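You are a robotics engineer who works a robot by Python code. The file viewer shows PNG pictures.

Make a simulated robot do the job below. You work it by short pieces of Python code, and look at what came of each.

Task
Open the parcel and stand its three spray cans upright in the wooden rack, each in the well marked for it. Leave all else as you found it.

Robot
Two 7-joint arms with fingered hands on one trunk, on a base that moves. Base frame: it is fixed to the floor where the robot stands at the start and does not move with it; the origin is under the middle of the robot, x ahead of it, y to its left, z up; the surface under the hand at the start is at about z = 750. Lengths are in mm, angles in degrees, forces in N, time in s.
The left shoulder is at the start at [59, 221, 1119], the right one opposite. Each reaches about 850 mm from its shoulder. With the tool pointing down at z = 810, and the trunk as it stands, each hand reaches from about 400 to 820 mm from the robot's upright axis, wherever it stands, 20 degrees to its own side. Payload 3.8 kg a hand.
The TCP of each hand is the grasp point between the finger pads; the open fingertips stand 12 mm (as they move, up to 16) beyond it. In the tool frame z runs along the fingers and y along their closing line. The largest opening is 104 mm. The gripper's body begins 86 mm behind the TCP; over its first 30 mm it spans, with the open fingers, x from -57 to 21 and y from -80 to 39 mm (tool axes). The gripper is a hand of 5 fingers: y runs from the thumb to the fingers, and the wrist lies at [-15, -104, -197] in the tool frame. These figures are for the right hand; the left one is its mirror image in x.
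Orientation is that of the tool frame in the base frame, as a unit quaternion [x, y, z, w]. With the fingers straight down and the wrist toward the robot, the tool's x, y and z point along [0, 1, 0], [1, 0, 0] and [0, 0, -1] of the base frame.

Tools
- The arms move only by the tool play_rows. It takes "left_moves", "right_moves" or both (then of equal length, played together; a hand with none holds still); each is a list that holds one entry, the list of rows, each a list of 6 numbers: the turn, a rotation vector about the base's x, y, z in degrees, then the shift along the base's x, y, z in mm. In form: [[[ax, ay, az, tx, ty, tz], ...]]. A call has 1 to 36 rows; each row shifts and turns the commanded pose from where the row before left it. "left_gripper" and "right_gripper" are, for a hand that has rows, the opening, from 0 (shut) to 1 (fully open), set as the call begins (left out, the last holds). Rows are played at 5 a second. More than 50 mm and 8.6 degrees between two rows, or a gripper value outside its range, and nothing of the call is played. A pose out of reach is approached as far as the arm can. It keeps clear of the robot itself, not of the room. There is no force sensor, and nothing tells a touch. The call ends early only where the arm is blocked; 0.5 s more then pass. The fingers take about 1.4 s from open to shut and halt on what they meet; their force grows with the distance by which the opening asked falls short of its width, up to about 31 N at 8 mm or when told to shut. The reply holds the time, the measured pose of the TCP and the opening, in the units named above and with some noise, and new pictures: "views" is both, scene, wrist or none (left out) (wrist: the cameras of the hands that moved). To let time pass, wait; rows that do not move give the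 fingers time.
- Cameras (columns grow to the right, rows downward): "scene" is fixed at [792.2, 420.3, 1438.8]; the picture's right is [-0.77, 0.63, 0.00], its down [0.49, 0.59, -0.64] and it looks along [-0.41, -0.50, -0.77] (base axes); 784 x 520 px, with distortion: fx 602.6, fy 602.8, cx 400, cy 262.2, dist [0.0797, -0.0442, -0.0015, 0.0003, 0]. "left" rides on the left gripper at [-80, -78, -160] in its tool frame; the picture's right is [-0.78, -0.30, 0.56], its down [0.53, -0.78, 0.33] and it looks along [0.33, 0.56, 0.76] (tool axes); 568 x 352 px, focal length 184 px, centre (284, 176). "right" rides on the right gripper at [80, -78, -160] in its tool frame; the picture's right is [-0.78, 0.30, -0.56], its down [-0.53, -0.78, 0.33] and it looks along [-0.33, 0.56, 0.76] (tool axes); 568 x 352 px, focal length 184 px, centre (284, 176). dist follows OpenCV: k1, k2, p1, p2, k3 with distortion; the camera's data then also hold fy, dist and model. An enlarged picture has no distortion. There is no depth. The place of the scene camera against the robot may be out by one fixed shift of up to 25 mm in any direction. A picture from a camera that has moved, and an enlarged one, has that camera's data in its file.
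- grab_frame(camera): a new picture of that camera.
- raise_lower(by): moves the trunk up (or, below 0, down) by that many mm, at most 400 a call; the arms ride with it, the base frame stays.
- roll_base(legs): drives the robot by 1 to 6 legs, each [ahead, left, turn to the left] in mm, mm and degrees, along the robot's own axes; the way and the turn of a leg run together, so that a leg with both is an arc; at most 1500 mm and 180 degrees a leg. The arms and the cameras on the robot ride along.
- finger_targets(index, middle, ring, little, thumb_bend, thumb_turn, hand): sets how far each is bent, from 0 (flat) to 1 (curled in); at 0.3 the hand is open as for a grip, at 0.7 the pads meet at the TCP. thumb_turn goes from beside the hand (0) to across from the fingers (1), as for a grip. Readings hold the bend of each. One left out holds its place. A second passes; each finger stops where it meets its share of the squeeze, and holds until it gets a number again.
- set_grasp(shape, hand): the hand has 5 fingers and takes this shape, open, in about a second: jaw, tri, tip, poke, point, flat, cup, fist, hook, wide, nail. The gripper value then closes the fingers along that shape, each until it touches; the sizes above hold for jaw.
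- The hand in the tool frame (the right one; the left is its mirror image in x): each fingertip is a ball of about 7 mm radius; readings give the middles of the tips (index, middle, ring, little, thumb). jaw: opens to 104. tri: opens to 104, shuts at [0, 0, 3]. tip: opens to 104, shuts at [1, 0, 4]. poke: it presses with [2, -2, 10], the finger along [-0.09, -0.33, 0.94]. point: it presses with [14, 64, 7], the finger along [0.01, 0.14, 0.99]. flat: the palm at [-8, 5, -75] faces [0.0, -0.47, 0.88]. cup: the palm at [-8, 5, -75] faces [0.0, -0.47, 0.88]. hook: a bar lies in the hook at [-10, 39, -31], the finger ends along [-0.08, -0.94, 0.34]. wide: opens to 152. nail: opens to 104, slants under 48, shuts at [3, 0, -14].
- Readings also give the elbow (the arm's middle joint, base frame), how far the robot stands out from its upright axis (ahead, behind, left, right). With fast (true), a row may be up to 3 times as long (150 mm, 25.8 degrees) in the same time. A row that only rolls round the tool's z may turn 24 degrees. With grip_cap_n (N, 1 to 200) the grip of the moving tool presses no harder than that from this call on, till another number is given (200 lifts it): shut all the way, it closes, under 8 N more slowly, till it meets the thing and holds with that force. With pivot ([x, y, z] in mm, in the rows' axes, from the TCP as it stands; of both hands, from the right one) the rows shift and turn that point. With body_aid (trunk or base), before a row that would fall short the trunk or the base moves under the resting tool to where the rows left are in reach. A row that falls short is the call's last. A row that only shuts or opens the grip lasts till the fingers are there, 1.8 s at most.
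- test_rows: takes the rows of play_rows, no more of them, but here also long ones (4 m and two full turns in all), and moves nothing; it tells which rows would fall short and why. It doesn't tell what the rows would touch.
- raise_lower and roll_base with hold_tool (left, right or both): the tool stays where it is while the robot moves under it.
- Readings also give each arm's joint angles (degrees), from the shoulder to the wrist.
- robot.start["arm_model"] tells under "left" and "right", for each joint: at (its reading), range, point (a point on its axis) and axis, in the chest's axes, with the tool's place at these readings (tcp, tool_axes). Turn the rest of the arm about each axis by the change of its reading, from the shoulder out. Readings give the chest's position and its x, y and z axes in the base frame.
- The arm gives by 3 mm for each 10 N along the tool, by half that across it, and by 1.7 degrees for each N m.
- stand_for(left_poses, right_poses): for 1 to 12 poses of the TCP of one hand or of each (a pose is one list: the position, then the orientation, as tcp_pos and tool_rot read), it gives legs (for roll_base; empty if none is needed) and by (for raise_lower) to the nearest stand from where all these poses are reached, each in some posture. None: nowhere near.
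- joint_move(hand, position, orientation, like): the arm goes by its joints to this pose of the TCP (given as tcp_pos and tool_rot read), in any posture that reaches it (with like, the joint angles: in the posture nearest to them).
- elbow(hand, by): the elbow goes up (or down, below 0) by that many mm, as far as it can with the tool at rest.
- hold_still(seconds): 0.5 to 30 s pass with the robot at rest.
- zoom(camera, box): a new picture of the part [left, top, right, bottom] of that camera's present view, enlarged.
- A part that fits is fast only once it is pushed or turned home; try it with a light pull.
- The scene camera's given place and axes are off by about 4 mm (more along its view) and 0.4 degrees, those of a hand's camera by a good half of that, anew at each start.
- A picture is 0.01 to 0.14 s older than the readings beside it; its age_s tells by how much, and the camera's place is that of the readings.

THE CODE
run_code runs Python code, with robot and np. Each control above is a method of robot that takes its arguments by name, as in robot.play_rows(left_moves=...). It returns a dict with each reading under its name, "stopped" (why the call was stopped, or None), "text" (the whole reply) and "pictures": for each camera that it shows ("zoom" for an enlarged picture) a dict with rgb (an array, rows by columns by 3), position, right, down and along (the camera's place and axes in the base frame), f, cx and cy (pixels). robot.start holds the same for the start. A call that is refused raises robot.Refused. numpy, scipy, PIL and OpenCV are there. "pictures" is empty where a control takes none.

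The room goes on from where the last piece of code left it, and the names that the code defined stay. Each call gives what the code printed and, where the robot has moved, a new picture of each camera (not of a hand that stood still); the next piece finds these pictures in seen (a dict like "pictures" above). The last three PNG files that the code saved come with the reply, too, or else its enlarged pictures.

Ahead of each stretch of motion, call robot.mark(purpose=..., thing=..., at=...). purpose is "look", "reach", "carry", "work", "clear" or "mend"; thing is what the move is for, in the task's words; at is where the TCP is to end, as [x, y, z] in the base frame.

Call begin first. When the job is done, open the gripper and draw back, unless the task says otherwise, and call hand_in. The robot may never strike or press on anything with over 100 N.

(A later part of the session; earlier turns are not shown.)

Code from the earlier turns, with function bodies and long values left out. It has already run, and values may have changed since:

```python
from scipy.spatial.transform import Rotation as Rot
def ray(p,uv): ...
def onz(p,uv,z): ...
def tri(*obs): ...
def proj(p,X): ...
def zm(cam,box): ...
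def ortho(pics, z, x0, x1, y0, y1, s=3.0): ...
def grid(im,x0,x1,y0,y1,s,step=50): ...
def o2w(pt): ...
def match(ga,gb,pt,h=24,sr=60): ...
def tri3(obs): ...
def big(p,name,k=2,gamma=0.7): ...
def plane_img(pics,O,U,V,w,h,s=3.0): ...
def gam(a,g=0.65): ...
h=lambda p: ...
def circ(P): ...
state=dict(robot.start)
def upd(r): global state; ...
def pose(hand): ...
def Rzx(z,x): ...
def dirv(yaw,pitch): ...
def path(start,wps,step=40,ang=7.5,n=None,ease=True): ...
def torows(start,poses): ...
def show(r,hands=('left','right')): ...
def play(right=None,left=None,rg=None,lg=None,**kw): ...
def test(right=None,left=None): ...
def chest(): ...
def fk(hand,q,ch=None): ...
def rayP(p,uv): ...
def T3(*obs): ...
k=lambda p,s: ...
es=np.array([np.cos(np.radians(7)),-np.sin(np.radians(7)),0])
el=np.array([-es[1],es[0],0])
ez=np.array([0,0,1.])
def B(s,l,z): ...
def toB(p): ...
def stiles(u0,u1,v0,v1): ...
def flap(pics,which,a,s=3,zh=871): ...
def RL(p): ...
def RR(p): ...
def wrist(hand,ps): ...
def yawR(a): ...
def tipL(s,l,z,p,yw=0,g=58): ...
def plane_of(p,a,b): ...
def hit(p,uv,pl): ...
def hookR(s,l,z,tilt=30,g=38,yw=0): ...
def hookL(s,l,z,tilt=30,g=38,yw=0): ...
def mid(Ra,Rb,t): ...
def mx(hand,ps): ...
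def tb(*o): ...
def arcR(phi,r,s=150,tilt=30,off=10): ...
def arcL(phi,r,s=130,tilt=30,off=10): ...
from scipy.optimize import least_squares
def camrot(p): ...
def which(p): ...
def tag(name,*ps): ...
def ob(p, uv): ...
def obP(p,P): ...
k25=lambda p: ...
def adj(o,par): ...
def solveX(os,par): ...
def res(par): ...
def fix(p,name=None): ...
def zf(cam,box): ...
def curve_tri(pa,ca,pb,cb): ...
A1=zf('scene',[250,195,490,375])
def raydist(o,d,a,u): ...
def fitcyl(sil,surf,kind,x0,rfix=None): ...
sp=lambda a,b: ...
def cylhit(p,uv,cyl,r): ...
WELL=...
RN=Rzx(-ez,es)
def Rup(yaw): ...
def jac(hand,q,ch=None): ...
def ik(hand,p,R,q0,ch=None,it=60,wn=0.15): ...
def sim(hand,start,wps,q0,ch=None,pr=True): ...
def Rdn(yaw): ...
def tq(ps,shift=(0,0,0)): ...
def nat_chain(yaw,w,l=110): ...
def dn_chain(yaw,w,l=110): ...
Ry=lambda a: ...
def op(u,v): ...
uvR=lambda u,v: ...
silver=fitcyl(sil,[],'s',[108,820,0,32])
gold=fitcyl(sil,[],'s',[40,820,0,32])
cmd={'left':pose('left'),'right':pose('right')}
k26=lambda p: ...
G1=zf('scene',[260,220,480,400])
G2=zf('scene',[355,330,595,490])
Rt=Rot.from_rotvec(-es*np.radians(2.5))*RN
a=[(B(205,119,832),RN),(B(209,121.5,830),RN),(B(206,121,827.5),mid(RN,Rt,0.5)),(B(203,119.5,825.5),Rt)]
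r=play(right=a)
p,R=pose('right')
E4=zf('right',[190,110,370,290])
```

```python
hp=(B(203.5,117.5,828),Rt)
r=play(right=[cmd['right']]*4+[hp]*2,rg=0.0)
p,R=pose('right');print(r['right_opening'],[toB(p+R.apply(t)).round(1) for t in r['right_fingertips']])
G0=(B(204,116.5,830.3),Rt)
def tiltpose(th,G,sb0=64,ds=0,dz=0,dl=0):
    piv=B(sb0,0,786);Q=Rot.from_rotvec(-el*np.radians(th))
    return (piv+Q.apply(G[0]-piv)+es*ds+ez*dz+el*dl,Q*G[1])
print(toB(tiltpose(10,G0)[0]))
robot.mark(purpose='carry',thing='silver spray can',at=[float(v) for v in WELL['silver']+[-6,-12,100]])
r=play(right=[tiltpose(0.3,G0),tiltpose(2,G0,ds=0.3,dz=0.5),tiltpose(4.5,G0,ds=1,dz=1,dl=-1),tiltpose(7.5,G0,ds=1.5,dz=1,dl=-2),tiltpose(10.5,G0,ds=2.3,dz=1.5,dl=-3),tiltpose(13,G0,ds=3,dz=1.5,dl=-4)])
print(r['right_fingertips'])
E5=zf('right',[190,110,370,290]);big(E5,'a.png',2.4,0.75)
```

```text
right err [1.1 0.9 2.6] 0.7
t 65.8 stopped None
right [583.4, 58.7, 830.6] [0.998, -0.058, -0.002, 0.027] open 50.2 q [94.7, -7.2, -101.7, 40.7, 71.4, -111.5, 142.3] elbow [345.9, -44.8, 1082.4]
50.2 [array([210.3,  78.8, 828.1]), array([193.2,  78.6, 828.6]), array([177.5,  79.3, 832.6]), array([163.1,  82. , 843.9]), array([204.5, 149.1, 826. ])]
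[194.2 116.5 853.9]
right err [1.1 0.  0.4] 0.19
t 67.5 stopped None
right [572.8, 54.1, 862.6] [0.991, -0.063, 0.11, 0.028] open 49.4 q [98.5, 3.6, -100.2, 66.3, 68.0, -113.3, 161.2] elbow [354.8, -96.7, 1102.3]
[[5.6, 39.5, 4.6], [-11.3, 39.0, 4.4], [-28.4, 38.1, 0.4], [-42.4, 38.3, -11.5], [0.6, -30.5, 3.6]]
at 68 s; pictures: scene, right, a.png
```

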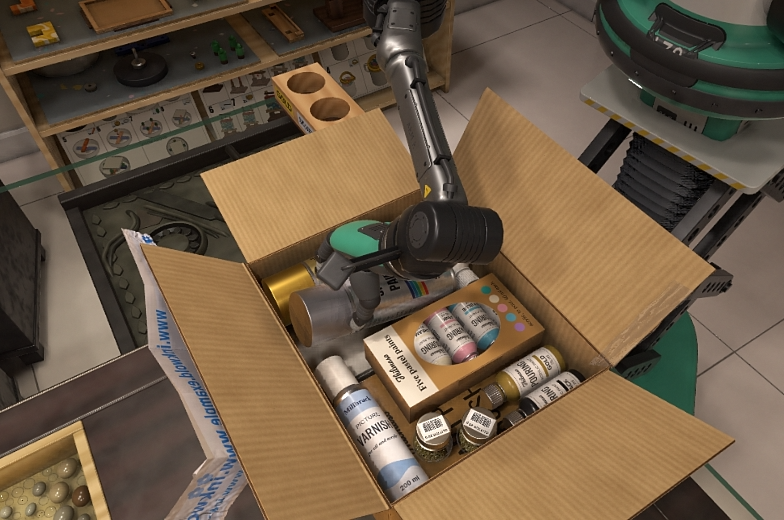

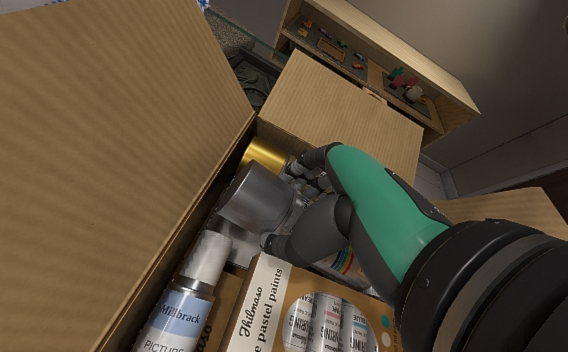

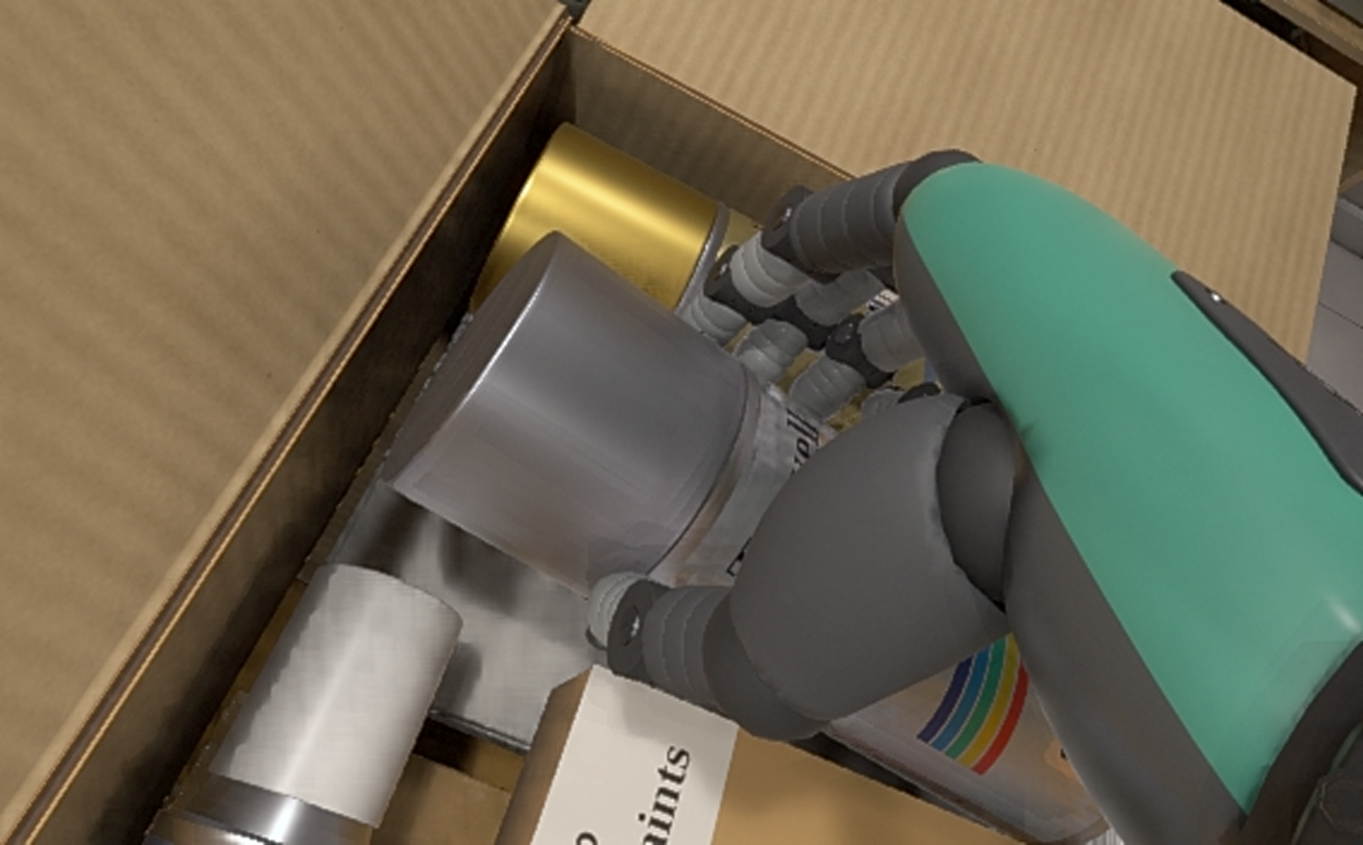

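```python
def can_in_hand(sil,ps,r,x0=(4,12,0,0),wt=0.3):
    p,R=ps;rs=[ray(q,uv) for q,uv in sil]
    def mk(x):
        u=np.array([1,x[2],x[3]]);return np.array([0,x[0],x[1]]),u/np.linalg.norm(u)
    def f(x):
        a,u=mk(x);return [raydist(o,d,p+R.apply(a),R.apply(u))-r for o,d in rs]+[wt*0.1*(x[0]-x0[0]),wt*0.1*(x[1]-x0[1]),wt*10*x[2],wt*10*x[3]]
    s=least_squares(f,x0);print('y,z',s.x[:2],'tilt deg',np.degrees(s.x[2:]),'res',s.fun[:len(rs)]);return mk(s.x)
H1=zf('scene',[270,240,480,380]);big(H1,'a.png',1.8,0.8)
ca=can_in_hand([(E5,k(p,2.4)) for p in [(572,240),(735,352),(400,493),(585,593),(845,732),(1025,830)]],pose('right'),32.2)
def place_pose(well,yaw,zbase,a=np.array([0,4.3,12]),u=np.array([1.,0,0]),xb=-141,tilt=None):
    R0_=Rup(yaw);v=R0_.apply(u);ax=np.cross(v,ez);Q=Rot.from_rotvec(ax/max(np.linalg.norm(ax),1e-9)*np.arccos(np.clip(v@ez,-1,1)))*R0_
    if tilt is not None: Q=tilt*Q
    base=a+u*xb/u[0];return (np.array([well[0],well[1],zbase])-Q.apply(base),Q)
t1=[tiltpose(th,G0,ds=d,dz=dz,dl=-4) for th,d,dz in [(17,6,1.5),(23,11,2),(30,17,2),(37,25,3),(44,33,6)]]
for yaw in (35,50,65,80):
    pre=place_pose(WELL['silver'],yaw,820);Rt45=t1[-1][1]
    wp=[(t1[-1][0]+[0,-3,50],mid(Rt45,pre[1],0.06)),(t1[-1][0]+[-5,-35,135],mid(Rt45,pre[1],0.2)),(np.array([520,-150,1075.]),mid(Rt45,pre[1],0.6)),(np.array([420,-310,1035.]),mid(Rt45,pre[1],0.95)),(pre[0]+[8,0,25],pre[1]),pre]
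    a=t1+path(t1[-1],wp,step=34,ang=6.5)
    print(yaw,len(a),mx('right',a),tq(a+[place_pose(WELL['silver'],yaw,756)]))
```

```text
y,z [ 5.  11.3] tilt deg [1.5 0.6] res [-0.   0.  -0.   0.1 -0.1  0.1]
35 25 (np.float64(7.0), np.float64(39.3)) row 3, 4, 5, 6, 7, 8, 9, 10, 11, 12, 13, 14, 15, 16, 17, 18, 19, 20, 21, 22
50 25 (np.float64(7.0), np.float64(39.2)) row 3, 4, 5, 6, 7, 8, 9, 10, 11, 12, 13, 15, 16, 17, 18, 19, 20, 21, 22, 23
65 26 (np.float64(7.0), np.float64(36.9)) row 3, 4, 5, 6, 7, 8, 9, 10, 11, 12 (row 3: joint 6, 7 at its end (1 is at 
80 26 (np.float64(7.0), np.float64(39.0)) row 3, 4, 5, 6, 7, 8, 9, 10, 11 (row 3: joint 6, 7 at its end (1 is at the
at 68 s; pictures: scene, a.png
```

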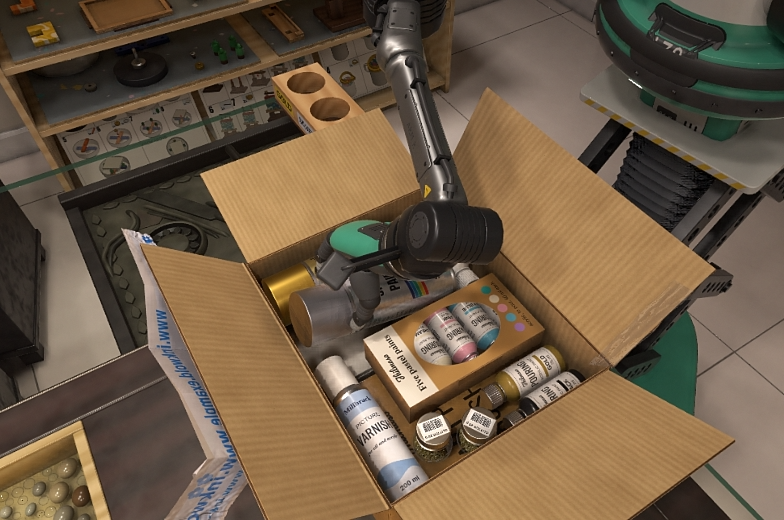

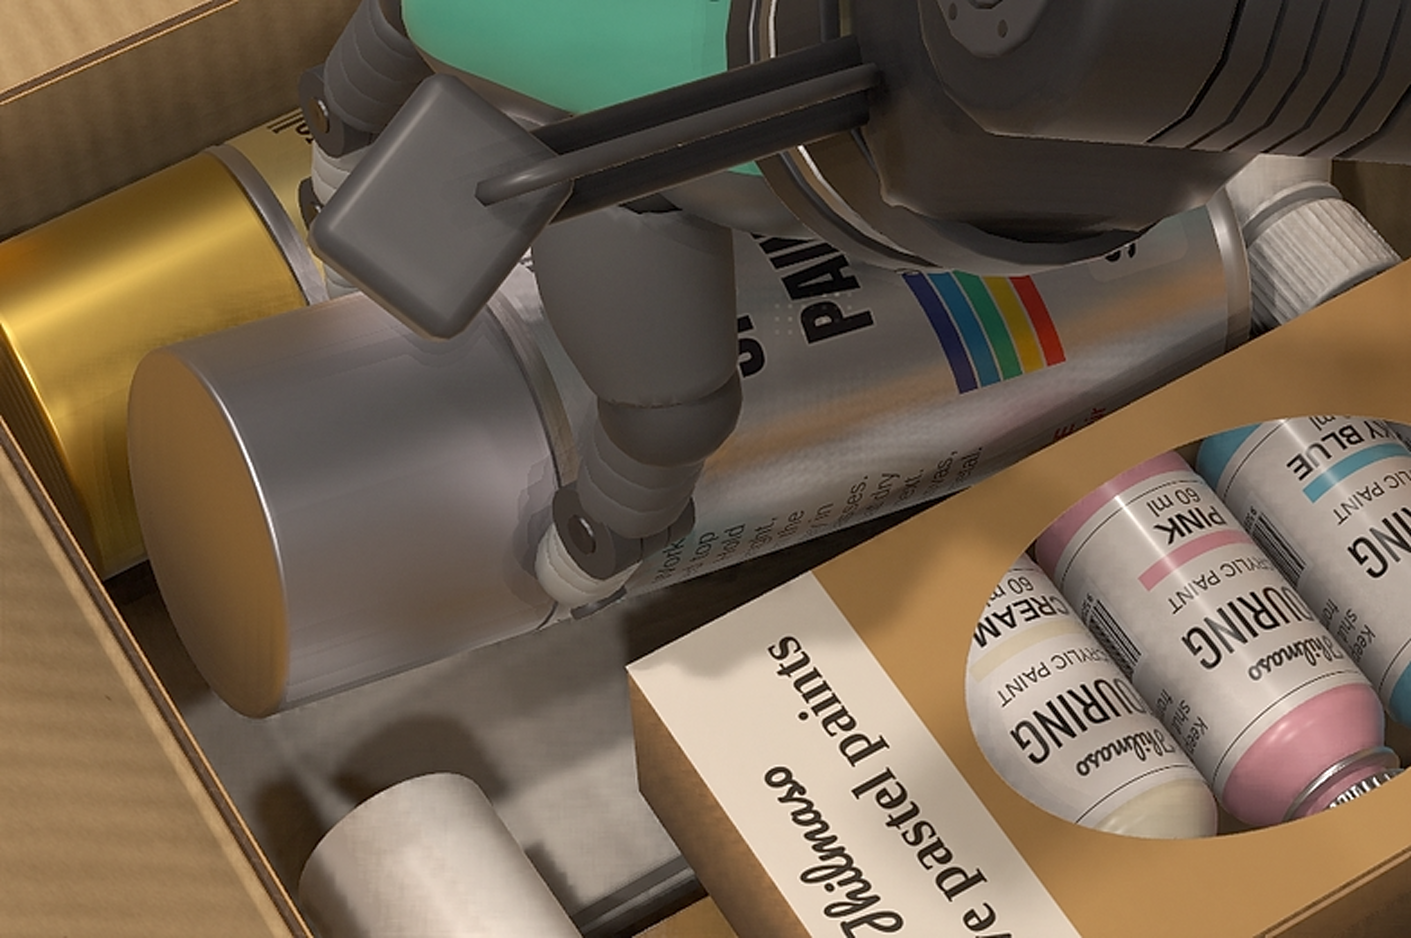

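```python
A_=np.array([0,5,11.5]);XB=-141
def canpose(bc,th,rho,yw=0):
    """bc: centre of the can's base; th: tilt up from +es; rho: turn about its own axis"""
    Q=yawR(yw)*Rot.from_rotvec(-el*np.radians(th))*Rot.from_rotvec(es*np.radians(rho))*RN
    return (bc-Q.apply(A_+[XB,0,0]),Q)
def bcen(sb,th,dz=0,l=108.5): t=np.radians(th);return B(sb-32.3*np.sin(t),l,786+dz+32.3*np.cos(t))
print(toB(cmd['right'][0]),toB(canpose(bcen(67,13,1.5),13,-2.5)[0]),np.degrees((canpose(bcen(67,13,1.5),13,-2.5)[1]*cmd['right'][1].inv()).magnitude()))
print(np.degrees((canpose(np.zeros(3),90,57)[1]*Rup(50).inv()).magnitude()))
def chain(rhos,yaw,end=820):
    t1=[canpose(bcen(sb,th,dz),th,rh) for (th,sb,dz),rh in zip([(17,70,1.5),(22,74,2),(27,79,2),(32,84,3),(37,90,5),(41,96,14)],rhos)]
    w=WELL['silver'];rf=yaw+7;r0=rhos[-1]
    wp=[canpose(B(85,105,880),46,r0+(rf-r0)*0.25),canpose(B(95,60,945),55,r0+(rf-r0)*0.5),canpose(B(125,-70,945),72,r0+(rf-r0)*0.8),canpose(B(110,-215,915),88,rf),canpose(np.array([w[0]+10,w[1],end+25]),90,rf),canpose(np.array([w[0],w[1],end]),90,rf)]
    return t1+path(t1[-1],wp,step=34,ang=6.5),canpose(np.array([w[0],w[1],756]),90,rf)
for rhos in ([0,4,9,14,19,24],[2,7,13,19,25,31]):
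    for yaw in (50,65,80):
        a,last=chain(rhos,yaw);print(rhos,yaw,len(a),mx('right',a),tq(a+[last]))
a,last=chain([0,4,9,14,19,24],65)
_=sim('right',cmd['right'],a[:6]+a[7::3]+[last],state['right_joint angles'])
```

```text
[193.4 112.5 862.2] [194.6 114.  861.7] 8.028661470836353e-16
7.111936473907614e-15
[0, 4, 9, 14, 19, 24] 50 26 (np.float64(7.1), np.float64(37.9)) ok
[0, 4, 9, 14, 19, 24] 65 26 (np.float64(7.1), np.float64(38.1)) ok
[0, 4, 9, 14, 19, 24] 80 27 (np.float64(7.1), np.float64(36.4)) ok
[2, 7, 13, 19, 25, 31] 50 26 (np.float64(7.8), np.float64(37.9)) ok
[2, 7, 13, 19, 25, 31] 65 26 (np.float64(7.8), np.float64(37.8)) ok
[2, 7, 13, 19, 25, 31] 80 26 (np.float64(7.8), np.float64(37.7)) ok
[570.  55. 871.] [ 103.    6. -105.   73.   72. -109.  167.] err 0.0 elbow [ 355. -114. 1124.] wrist [ 512.  168. 1055.]
[567.  55. 882.] [  97.   12.  -94.   83.   60. -113.  170.] err 0.0 elbow [ 353. -143. 1098.] wrist [ 488.  156. 1065.]
[563.  54. 892.] [  90.   17.  -86.   92.   50. -115.  171.] err 0.0 elbow [ 345. -168. 1069.] wrist [ 463.  139. 1073.]
[558.  54. 902.] [  85.   21.  -80.  100.   41. -115.  170.] err 0.0 elbow [ 336. -189. 1047.] wrist [ 438.  123. 1077.]
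[554.  53. 912.] [  79.   25.  -75.  108.   33. -114.  169.] err 0.0 elbow [ 323. -206. 1024.] wrist [ 414.  105. 1079.]
[551.  52. 926.] [  73.   27.  -68.  114.   25. -113.  165.] err 0.0 elbow [ 308. -219. 1000.] wrist [ 397.   87. 1085.]
[551.  49. 975.] [  68.   31.  -57.  121.   24. -108.  157.] err 0.0 elbow [ 293. -238.  988.] wrist [ 383.   49. 1122.]
[ 539.    5. 1065.] [ 59.  42. -36. 133.  32. -96. 146.] err 0.0 elbow [ 250. -294.  985.] wrist [ 352.  -45. 1176.]
[ 524.  -87. 1080.] [ 19.  65.   3. 139.  46. -58. 133.] err 0.0 elbow [ 110. -376. 1001.] wrist [ 328. -176. 1144.]
[ 495. -186. 1078.] [-17.  54.  41. 132.  80. -37.  86.] err 0.0 elbow [  10. -358.  967.] wrist [ 305. -301. 1101.]
[ 445. -269. 1057.] [-15.  37.  49. 120. 112. -51.  41.] err 0.0 elbow [ -16. -305.  910.] wrist [ 267. -403. 1048.]
[ 366. -326. 1018.] [-17.  25.  62. 114. 119. -69.  28.] err 0.0 elbow [ -42. -258.  884.] wrist [ 187. -461. 1005.]
[ 319. -339.  961.] [-18.  17.  65. 109. 120. -78.  18.] err 0.0 elbow [ -56. -221.  870.] wrist [ 141. -474.  946.]
[ 319. -339.  897.] [-16.  14.  61. 101. 118. -81.   9.] err 0.0 elbow [ -47. -204.  860.] wrist [ 141. -474.  882.]
at 68 s; pictures: scene
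```

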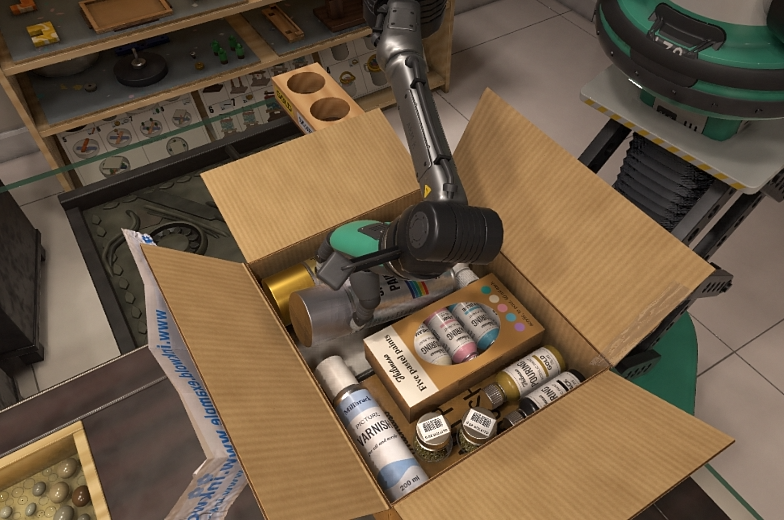

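```python
a,last=chain([2,7,13,19,25,31],60)
r=play(right=a[:8])
print(r['right_fingertips'])
E6=zf('right',[190,110,370,290]);big(E6,'a.png',2.4,0.75)
```

```text
right err [ 1.  -0.4 -0.9] 0.31
t 69.7 stopped None
right [552.4, 46.8, 976.8] [0.88, 0.073, 0.379, -0.277] open 48.8 q [84.8, 41.3, -73.8, 122.6, 38.5, -94.2, 169.2] elbow [291.2, -281.9, 1063.6]
[[6.7, 38.7, 3.8], [-10.6, 40.3, 4.4], [-28.4, 38.1, 0.4], [-42.2, 39.1, -11.0], [-2.2, -29.7, 2.7]]
at 70 s; pictures: scene, right, a.png
```

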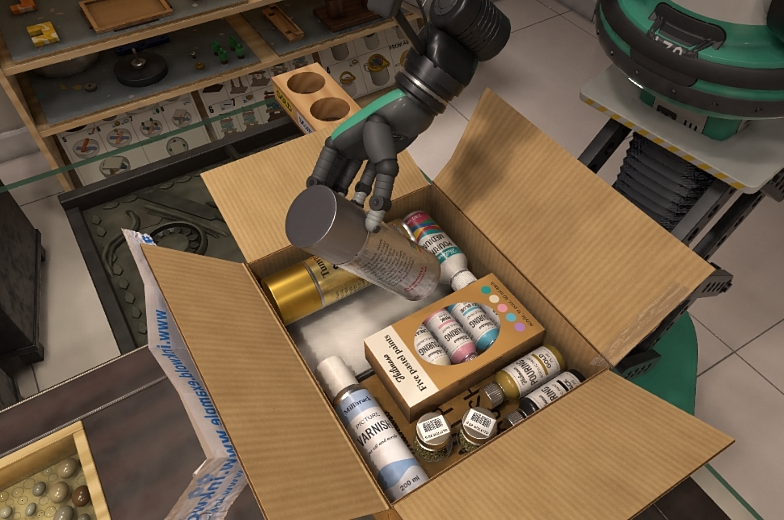

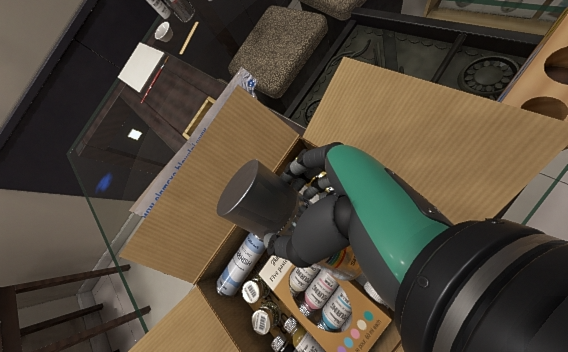

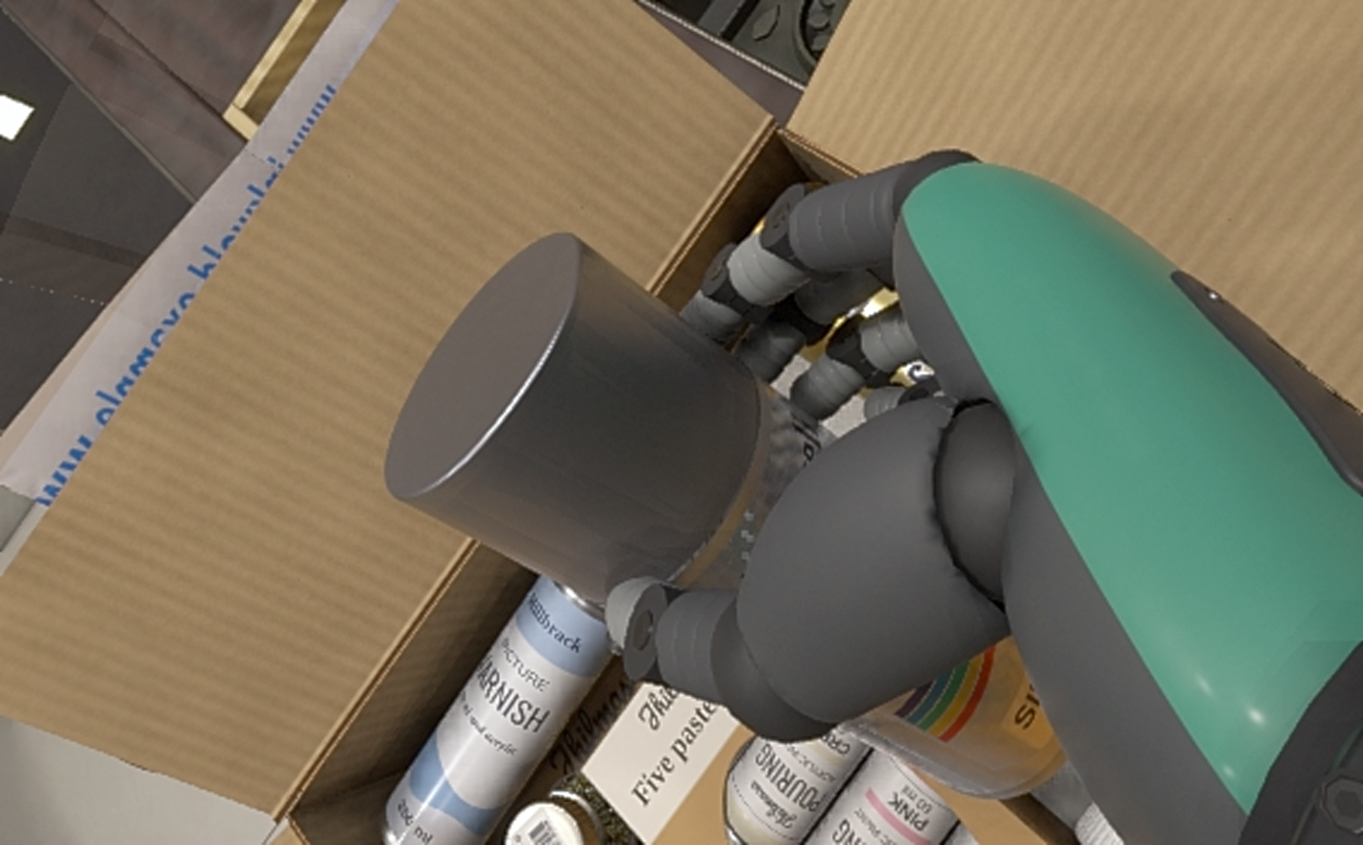

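```python
H2=zf('scene',[270,160,460,320]);big(H2,'a.png',1.8,0.8)
ca=can_in_hand([(E6,k(p,2.4)) for p in [(590,242),(745,363),(410,501),(600,600),(850,738),(940,780)]],pose('right'),32.2,wt=0.05)
```

```text
y,z [ 5.6 12.4] tilt deg [-1.4 -8.5] res [ 0.  -0.1  0.  -0.3  0.8 -0.5]
at 70 s; pictures: a.png
```

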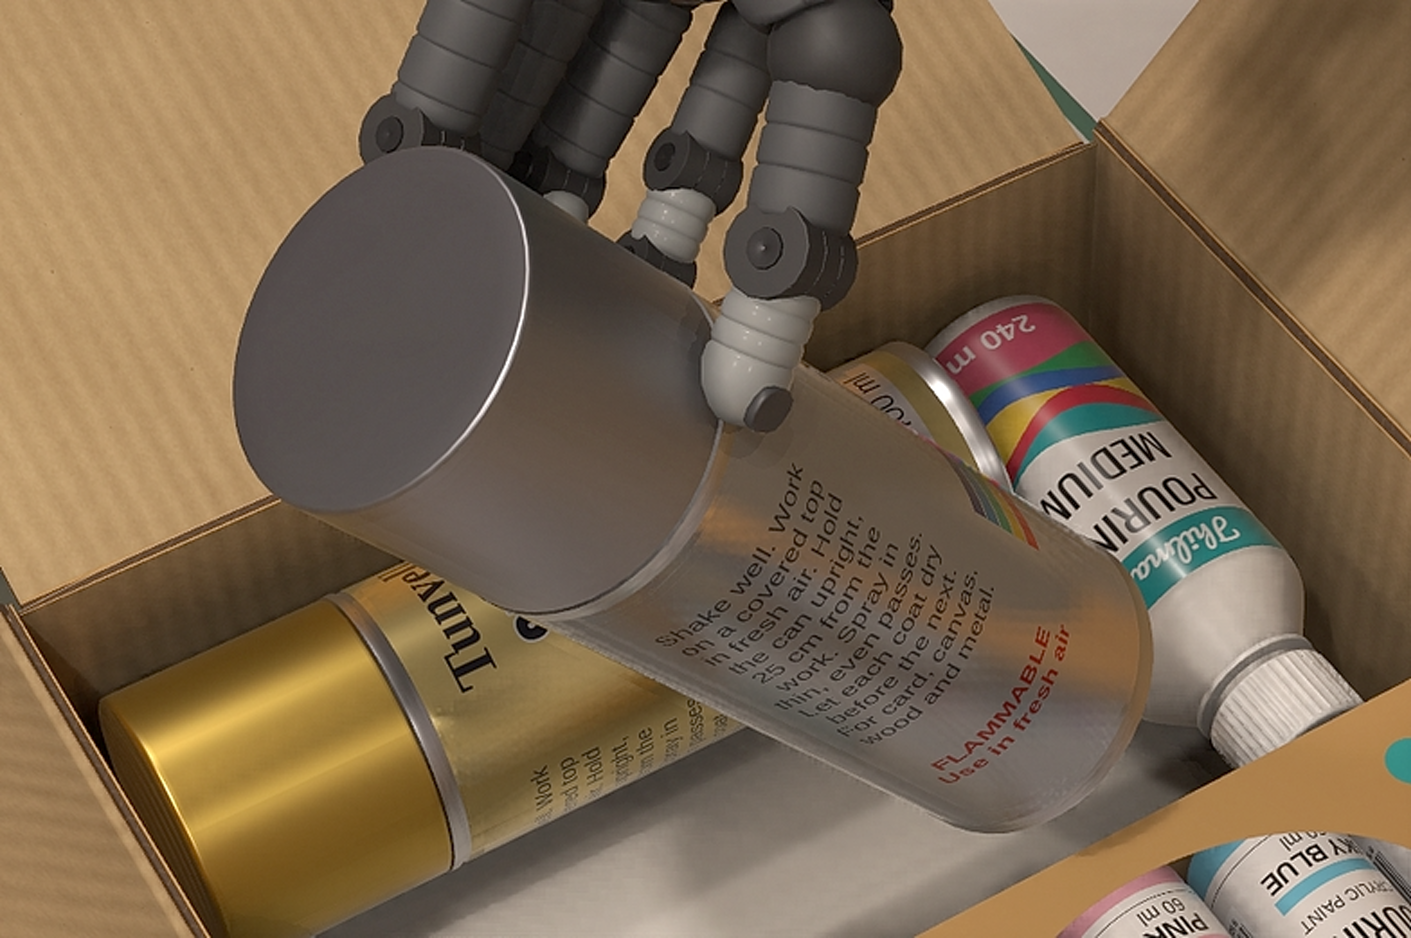

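```python
def inhand_R(u):
    u=np.array(u)/np.linalg.norm(u);ax=np.cross(u,[1,0,0]);n=np.linalg.norm(ax)
    return Rot.from_rotvec(ax/n*np.arccos(u[0])) if n>1e-9 else Rot.identity()
def canpose2(bc,th,rho,ca,xb,yw=0):
    a_,u=ca;Q=yawR(yw)*Rot.from_rotvec(-el*np.radians(th))*Rot.from_rotvec(es*np.radians(rho))*RN*inhand_R(u)
    return (bc-Q.apply(a_+u*xb),Q)
w=WELL['silver'];rf=67
p,R=cmd['right'];print('base now',toB(p+R.apply(ca[0]+ca[1]*XB)),'tilt',np.degrees(np.arcsin(R.apply(ca[1])[2])))
wp=[canpose2(B(115,95,900),62,44,ca,XB),canpose2(B(120,50,935),72,51,ca,XB),canpose2(B(130,-70,940),84,60,ca,XB),canpose2(B(110,-215,915),90,rf,ca,XB),canpose2(np.array([w[0]+12,w[1],845]),90,rf,ca,XB),canpose2(np.array([w[0],w[1],816]),90,rf,ca,XB)]
a=path(cmd['right'],wp,step=32,ang=6.5);t=tq(a+[canpose2(np.array([w[0],w[1],756]),90,rf,ca,XB)]);print(len(a),mx('right',a),t)
if t=='ok':
    r=play(right=a);print(r['right_fingertips'])
    J1=zf('right',[190,110,400,320]);big(J1,'a.png',2.4,0.75)
    J2=zf('scene',[265,0,405,140]);big(J2,'b.png',2,0.8)
```

```text
base now [ 97.8 116.6 856.8] tilt 52.31359669498483
20 (np.float64(6.2), np.float64(34.6)) row 7 (row 7: joint 4 at its end (1 is at the shoulder); short by 22.0 mm a
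at 70 s; pictures: scene
```

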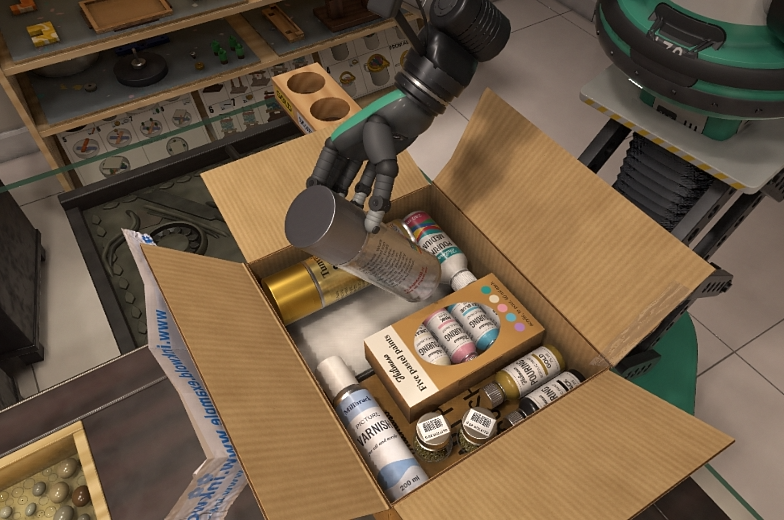

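```python
wp=[canpose2(B(125,97,900),62,44,ca,XB),canpose2(B(150,50,935),72,52,ca,XB),canpose2(B(168,-70,940),84,61,ca,XB),canpose2(B(125,-215,915),90,rf,ca,XB),canpose2(np.array([w[0]+12,w[1],845]),90,rf,ca,XB),canpose2(np.array([w[0],w[1],816]),90,rf,ca,XB)]
a=path(cmd['right'],wp,step=32,ang=6.5);t=tq(a+[canpose2(np.array([w[0],w[1],756]),90,rf,ca,XB)]);print(len(a),mx('right',a),t)
if t=='ok':
    r=play(right=a);print(r['right_fingertips'])
    J1=zf('right',[190,110,400,320]);big(J1,'a.png',2.4,0.75)
    J2=zf('scene',[265,0,405,140]);big(J2,'b.png',2,0.8)
```

```text
20 (np.float64(6.4), np.float64(35.5)) ok
right err [0.7 0.9 0.6] 0.28
t 74.3 stopped None
right [317.6, -337.9, 959.6] [0.66, 0.371, 0.561, -0.336] open 47.7 q [73.3, 132.3, -106.2, 116.4, 30.8, 49.4, 128.4] elbow [-99.5, -345.8, 1189.6]
[[6.5, 38.0, 4.0], [-10.4, 38.1, 4.1], [-27.4, 35.6, 0.3], [-42.2, 39.1, -11.0], [-0.7, -28.8, 3.2]]
at 74 s; pictures: scene, right, a.png, b.png
```

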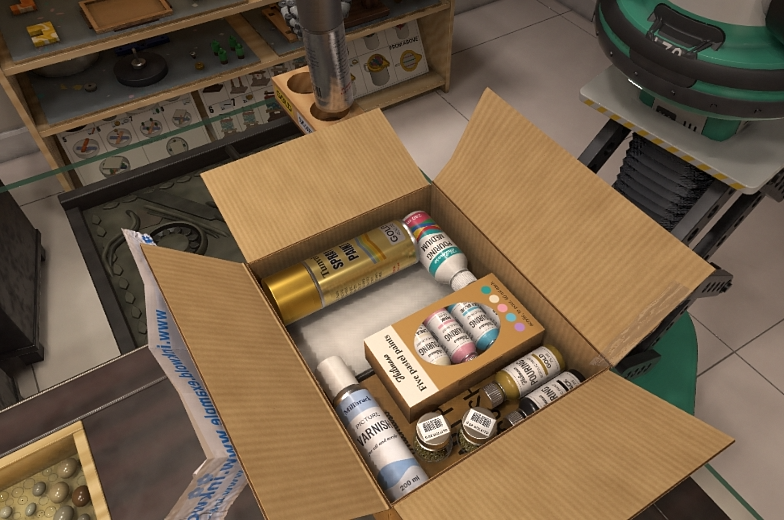

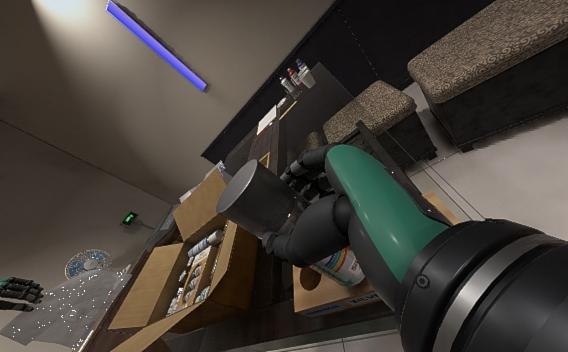

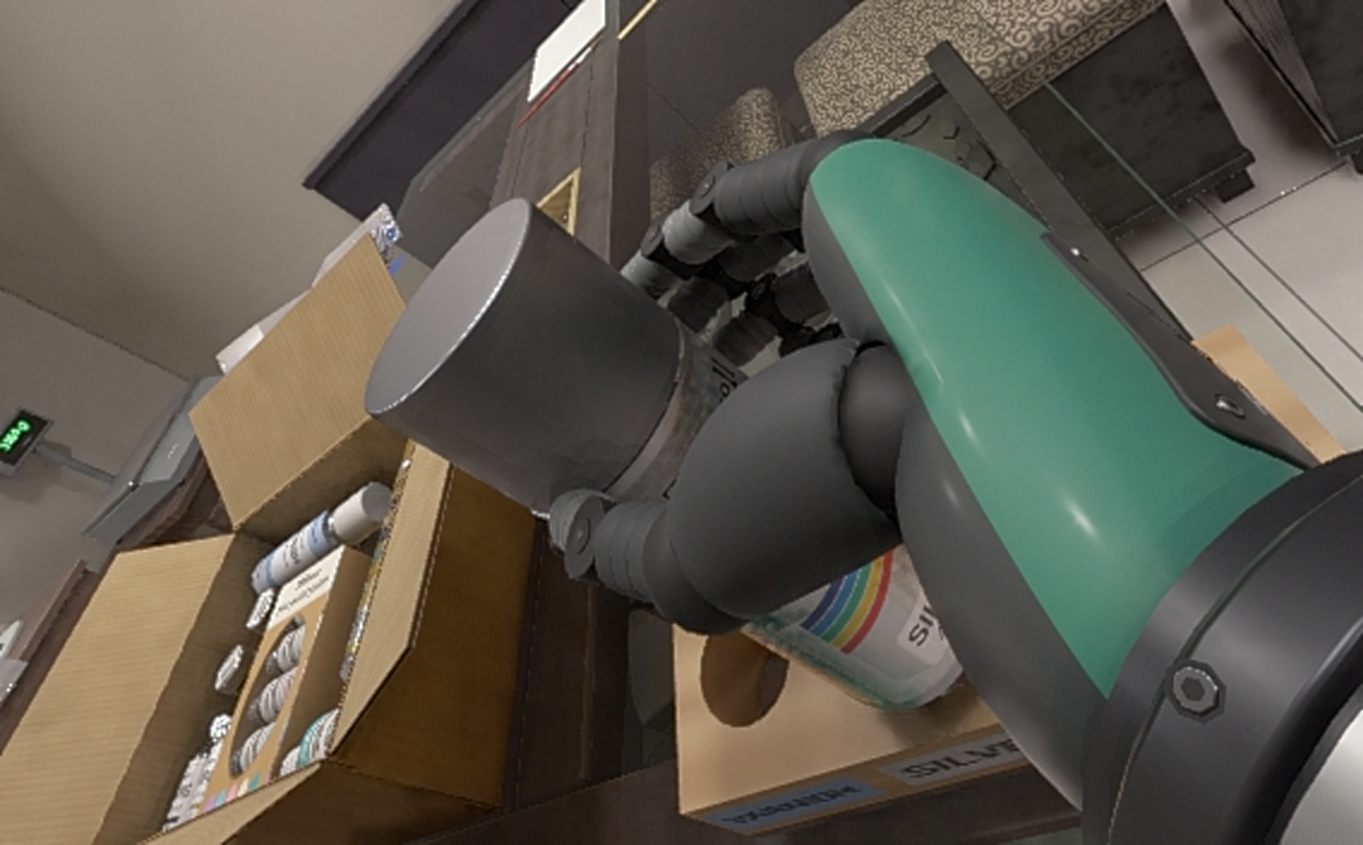

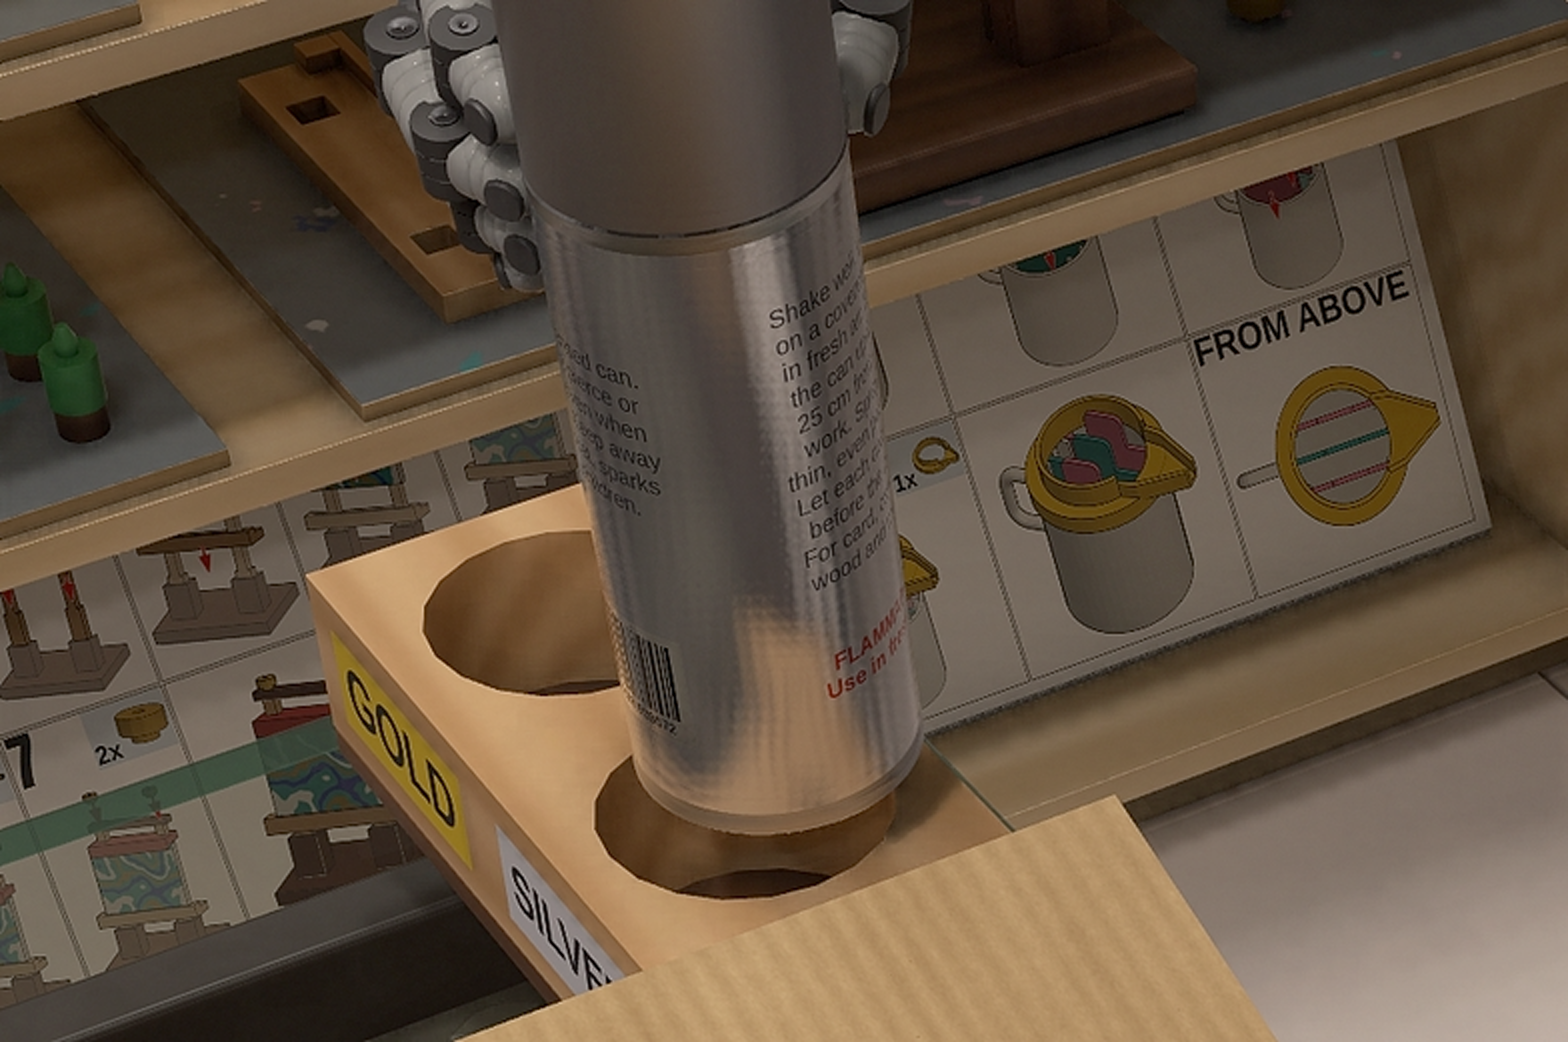

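```python
def fit_upright(sil,rim,r,x0,rr=None):
    rs=[ray(q,uv) for q,uv in sil];rm=[ray(q,uv) for q,uv in rim];rr=rr or r
    def mk(x):
        u=np.array([x[3],x[4],1.]);return np.array(x[:3]),u/np.linalg.norm(u)
    def f(x):
        a,u=mk(x);o=[raydist(o,d,a,u)-r for o,d in rs]
        for o_,d in rm:
            P=o_+d*((a-o_)@u)/(d@u);o.append(np.linalg.norm(P-a)-rr)
        return o
    s=least_squares(f,x0);print('base',s.x[:3],'tilt x,y deg',np.degrees(s.x[3:]),'res',s.fun);return mk(s.x)
k24=lambda p:k(p,2.4)
sil=[(J2,h(p)) for p in [(502,30),(548,300),(585,500),(632,740),(833,20),(868,290),(893,520),(920,720)]]+[(J1,k24(p)) for p in [(540,208),(680,320),(385,420),(540,512),(750,632),(870,698)]]
rim=[(J2,h(p)) for p in [(790,835),(700,824),(880,800),(650,790)]]+[(J1,k24(p)) for p in [(910,710),(945,695)]]
bc,u=fit_upright(sil,rim,32.2,[328,-331,816,0,0],32.0)
print('well (scene)',circ([onz(J2,h(p),802.3) for p in [(595,815),(640,878),(740,898),(830,880),(895,810),(610,775)]]))
print('varnish well (hand cam)',circ([onz(J1,k24(p),802.3) for p in [(700,675),(738,726),(786,668),(712,712),(772,705),(710,640)]]),WELL['varnish'])
print('rack corner (hand cam)',onz(J1,k24((682,812)),802.3),onz(J1,k24((1232,326)),802.3))
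p,R=pose('right');print('in hand: base',R.inv().apply(bc-p),'axis',R.inv().apply(u)*100)
```

```text
base [ 317.5 -331.8  814.5] tilt x,y deg [4.  1.6] res [-0.7  0.2  0.3 -0.  -0.1  0.2 -0.6 -0.2  0.2 -0.6 -0.7  0.   0.2 -0.4  0.4 -0.4 -0.  -0.3  0.6 -0.3]
well (scene) (array([ 328.3, -331.2]), np.float64(67.7766254392278))
varnish well (hand cam) (array([ 335.8, -251.9]), np.float64(44.52894499021314)) [ 338.9 -250.5  802.3]
rack corner (hand cam) [ 297.  -209.9  802.3] [ 351.3 -471.7  802.3]
in hand: base [-142.8    0.8   26.3] axis [99.6  1.9 -8.6]
at 74 s; pictures: none, as the robot has not moved
```

```python
def correct(bc,u,target,tilt=None):
    """new commanded pose that puts the can (base bc, axis u, as measured) upright with its base at target"""
    ax=np.cross(u,ez);n=np.linalg.norm(ax);Q=Rot.from_rotvec(ax/max(n,1e-9)*np.arccos(np.clip(u[2],-1,1)))
    if tilt is not None: Q=tilt*Q
    p,R=cmd['right'];return (np.array(target)+Q.apply(p-bc),Q*R)
wS=np.array([328.2,-331.1,802.3])
tg=correct(bc,u,wS+[0,0,4.5])
r=play(right=path(cmd['right'],[tg],step=6,ang=2))
print(r['right_fingertips'])
J1=zf('right',[190,110,400,320]);big(J1,'a.png',2.4,0.75)
J2=zf('scene',[265,0,405,140]);big(J2,'b.png',2,0.8)
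```

```text
right err [ 1.  -0.1 -0.4] 0.15
t 75.5 stopped None
right [318.5, -342.3, 950.2] [0.635, 0.374, 0.59, -0.33] open 47.7 q [79.2, 129.5, -112.5, 113.0, 31.8, 52.5, 125.0] elbow [-97.4, -353.5, 1164.8]
[[6.5, 38.0, 4.0], [-10.4, 38.1, 4.1], [-27.4, 35.6, 0.3], [-42.2, 39.1, -11.0], [-0.7, -28.8, 3.2]]
at 76 s; pictures: scene, right, a.png, b.png
```

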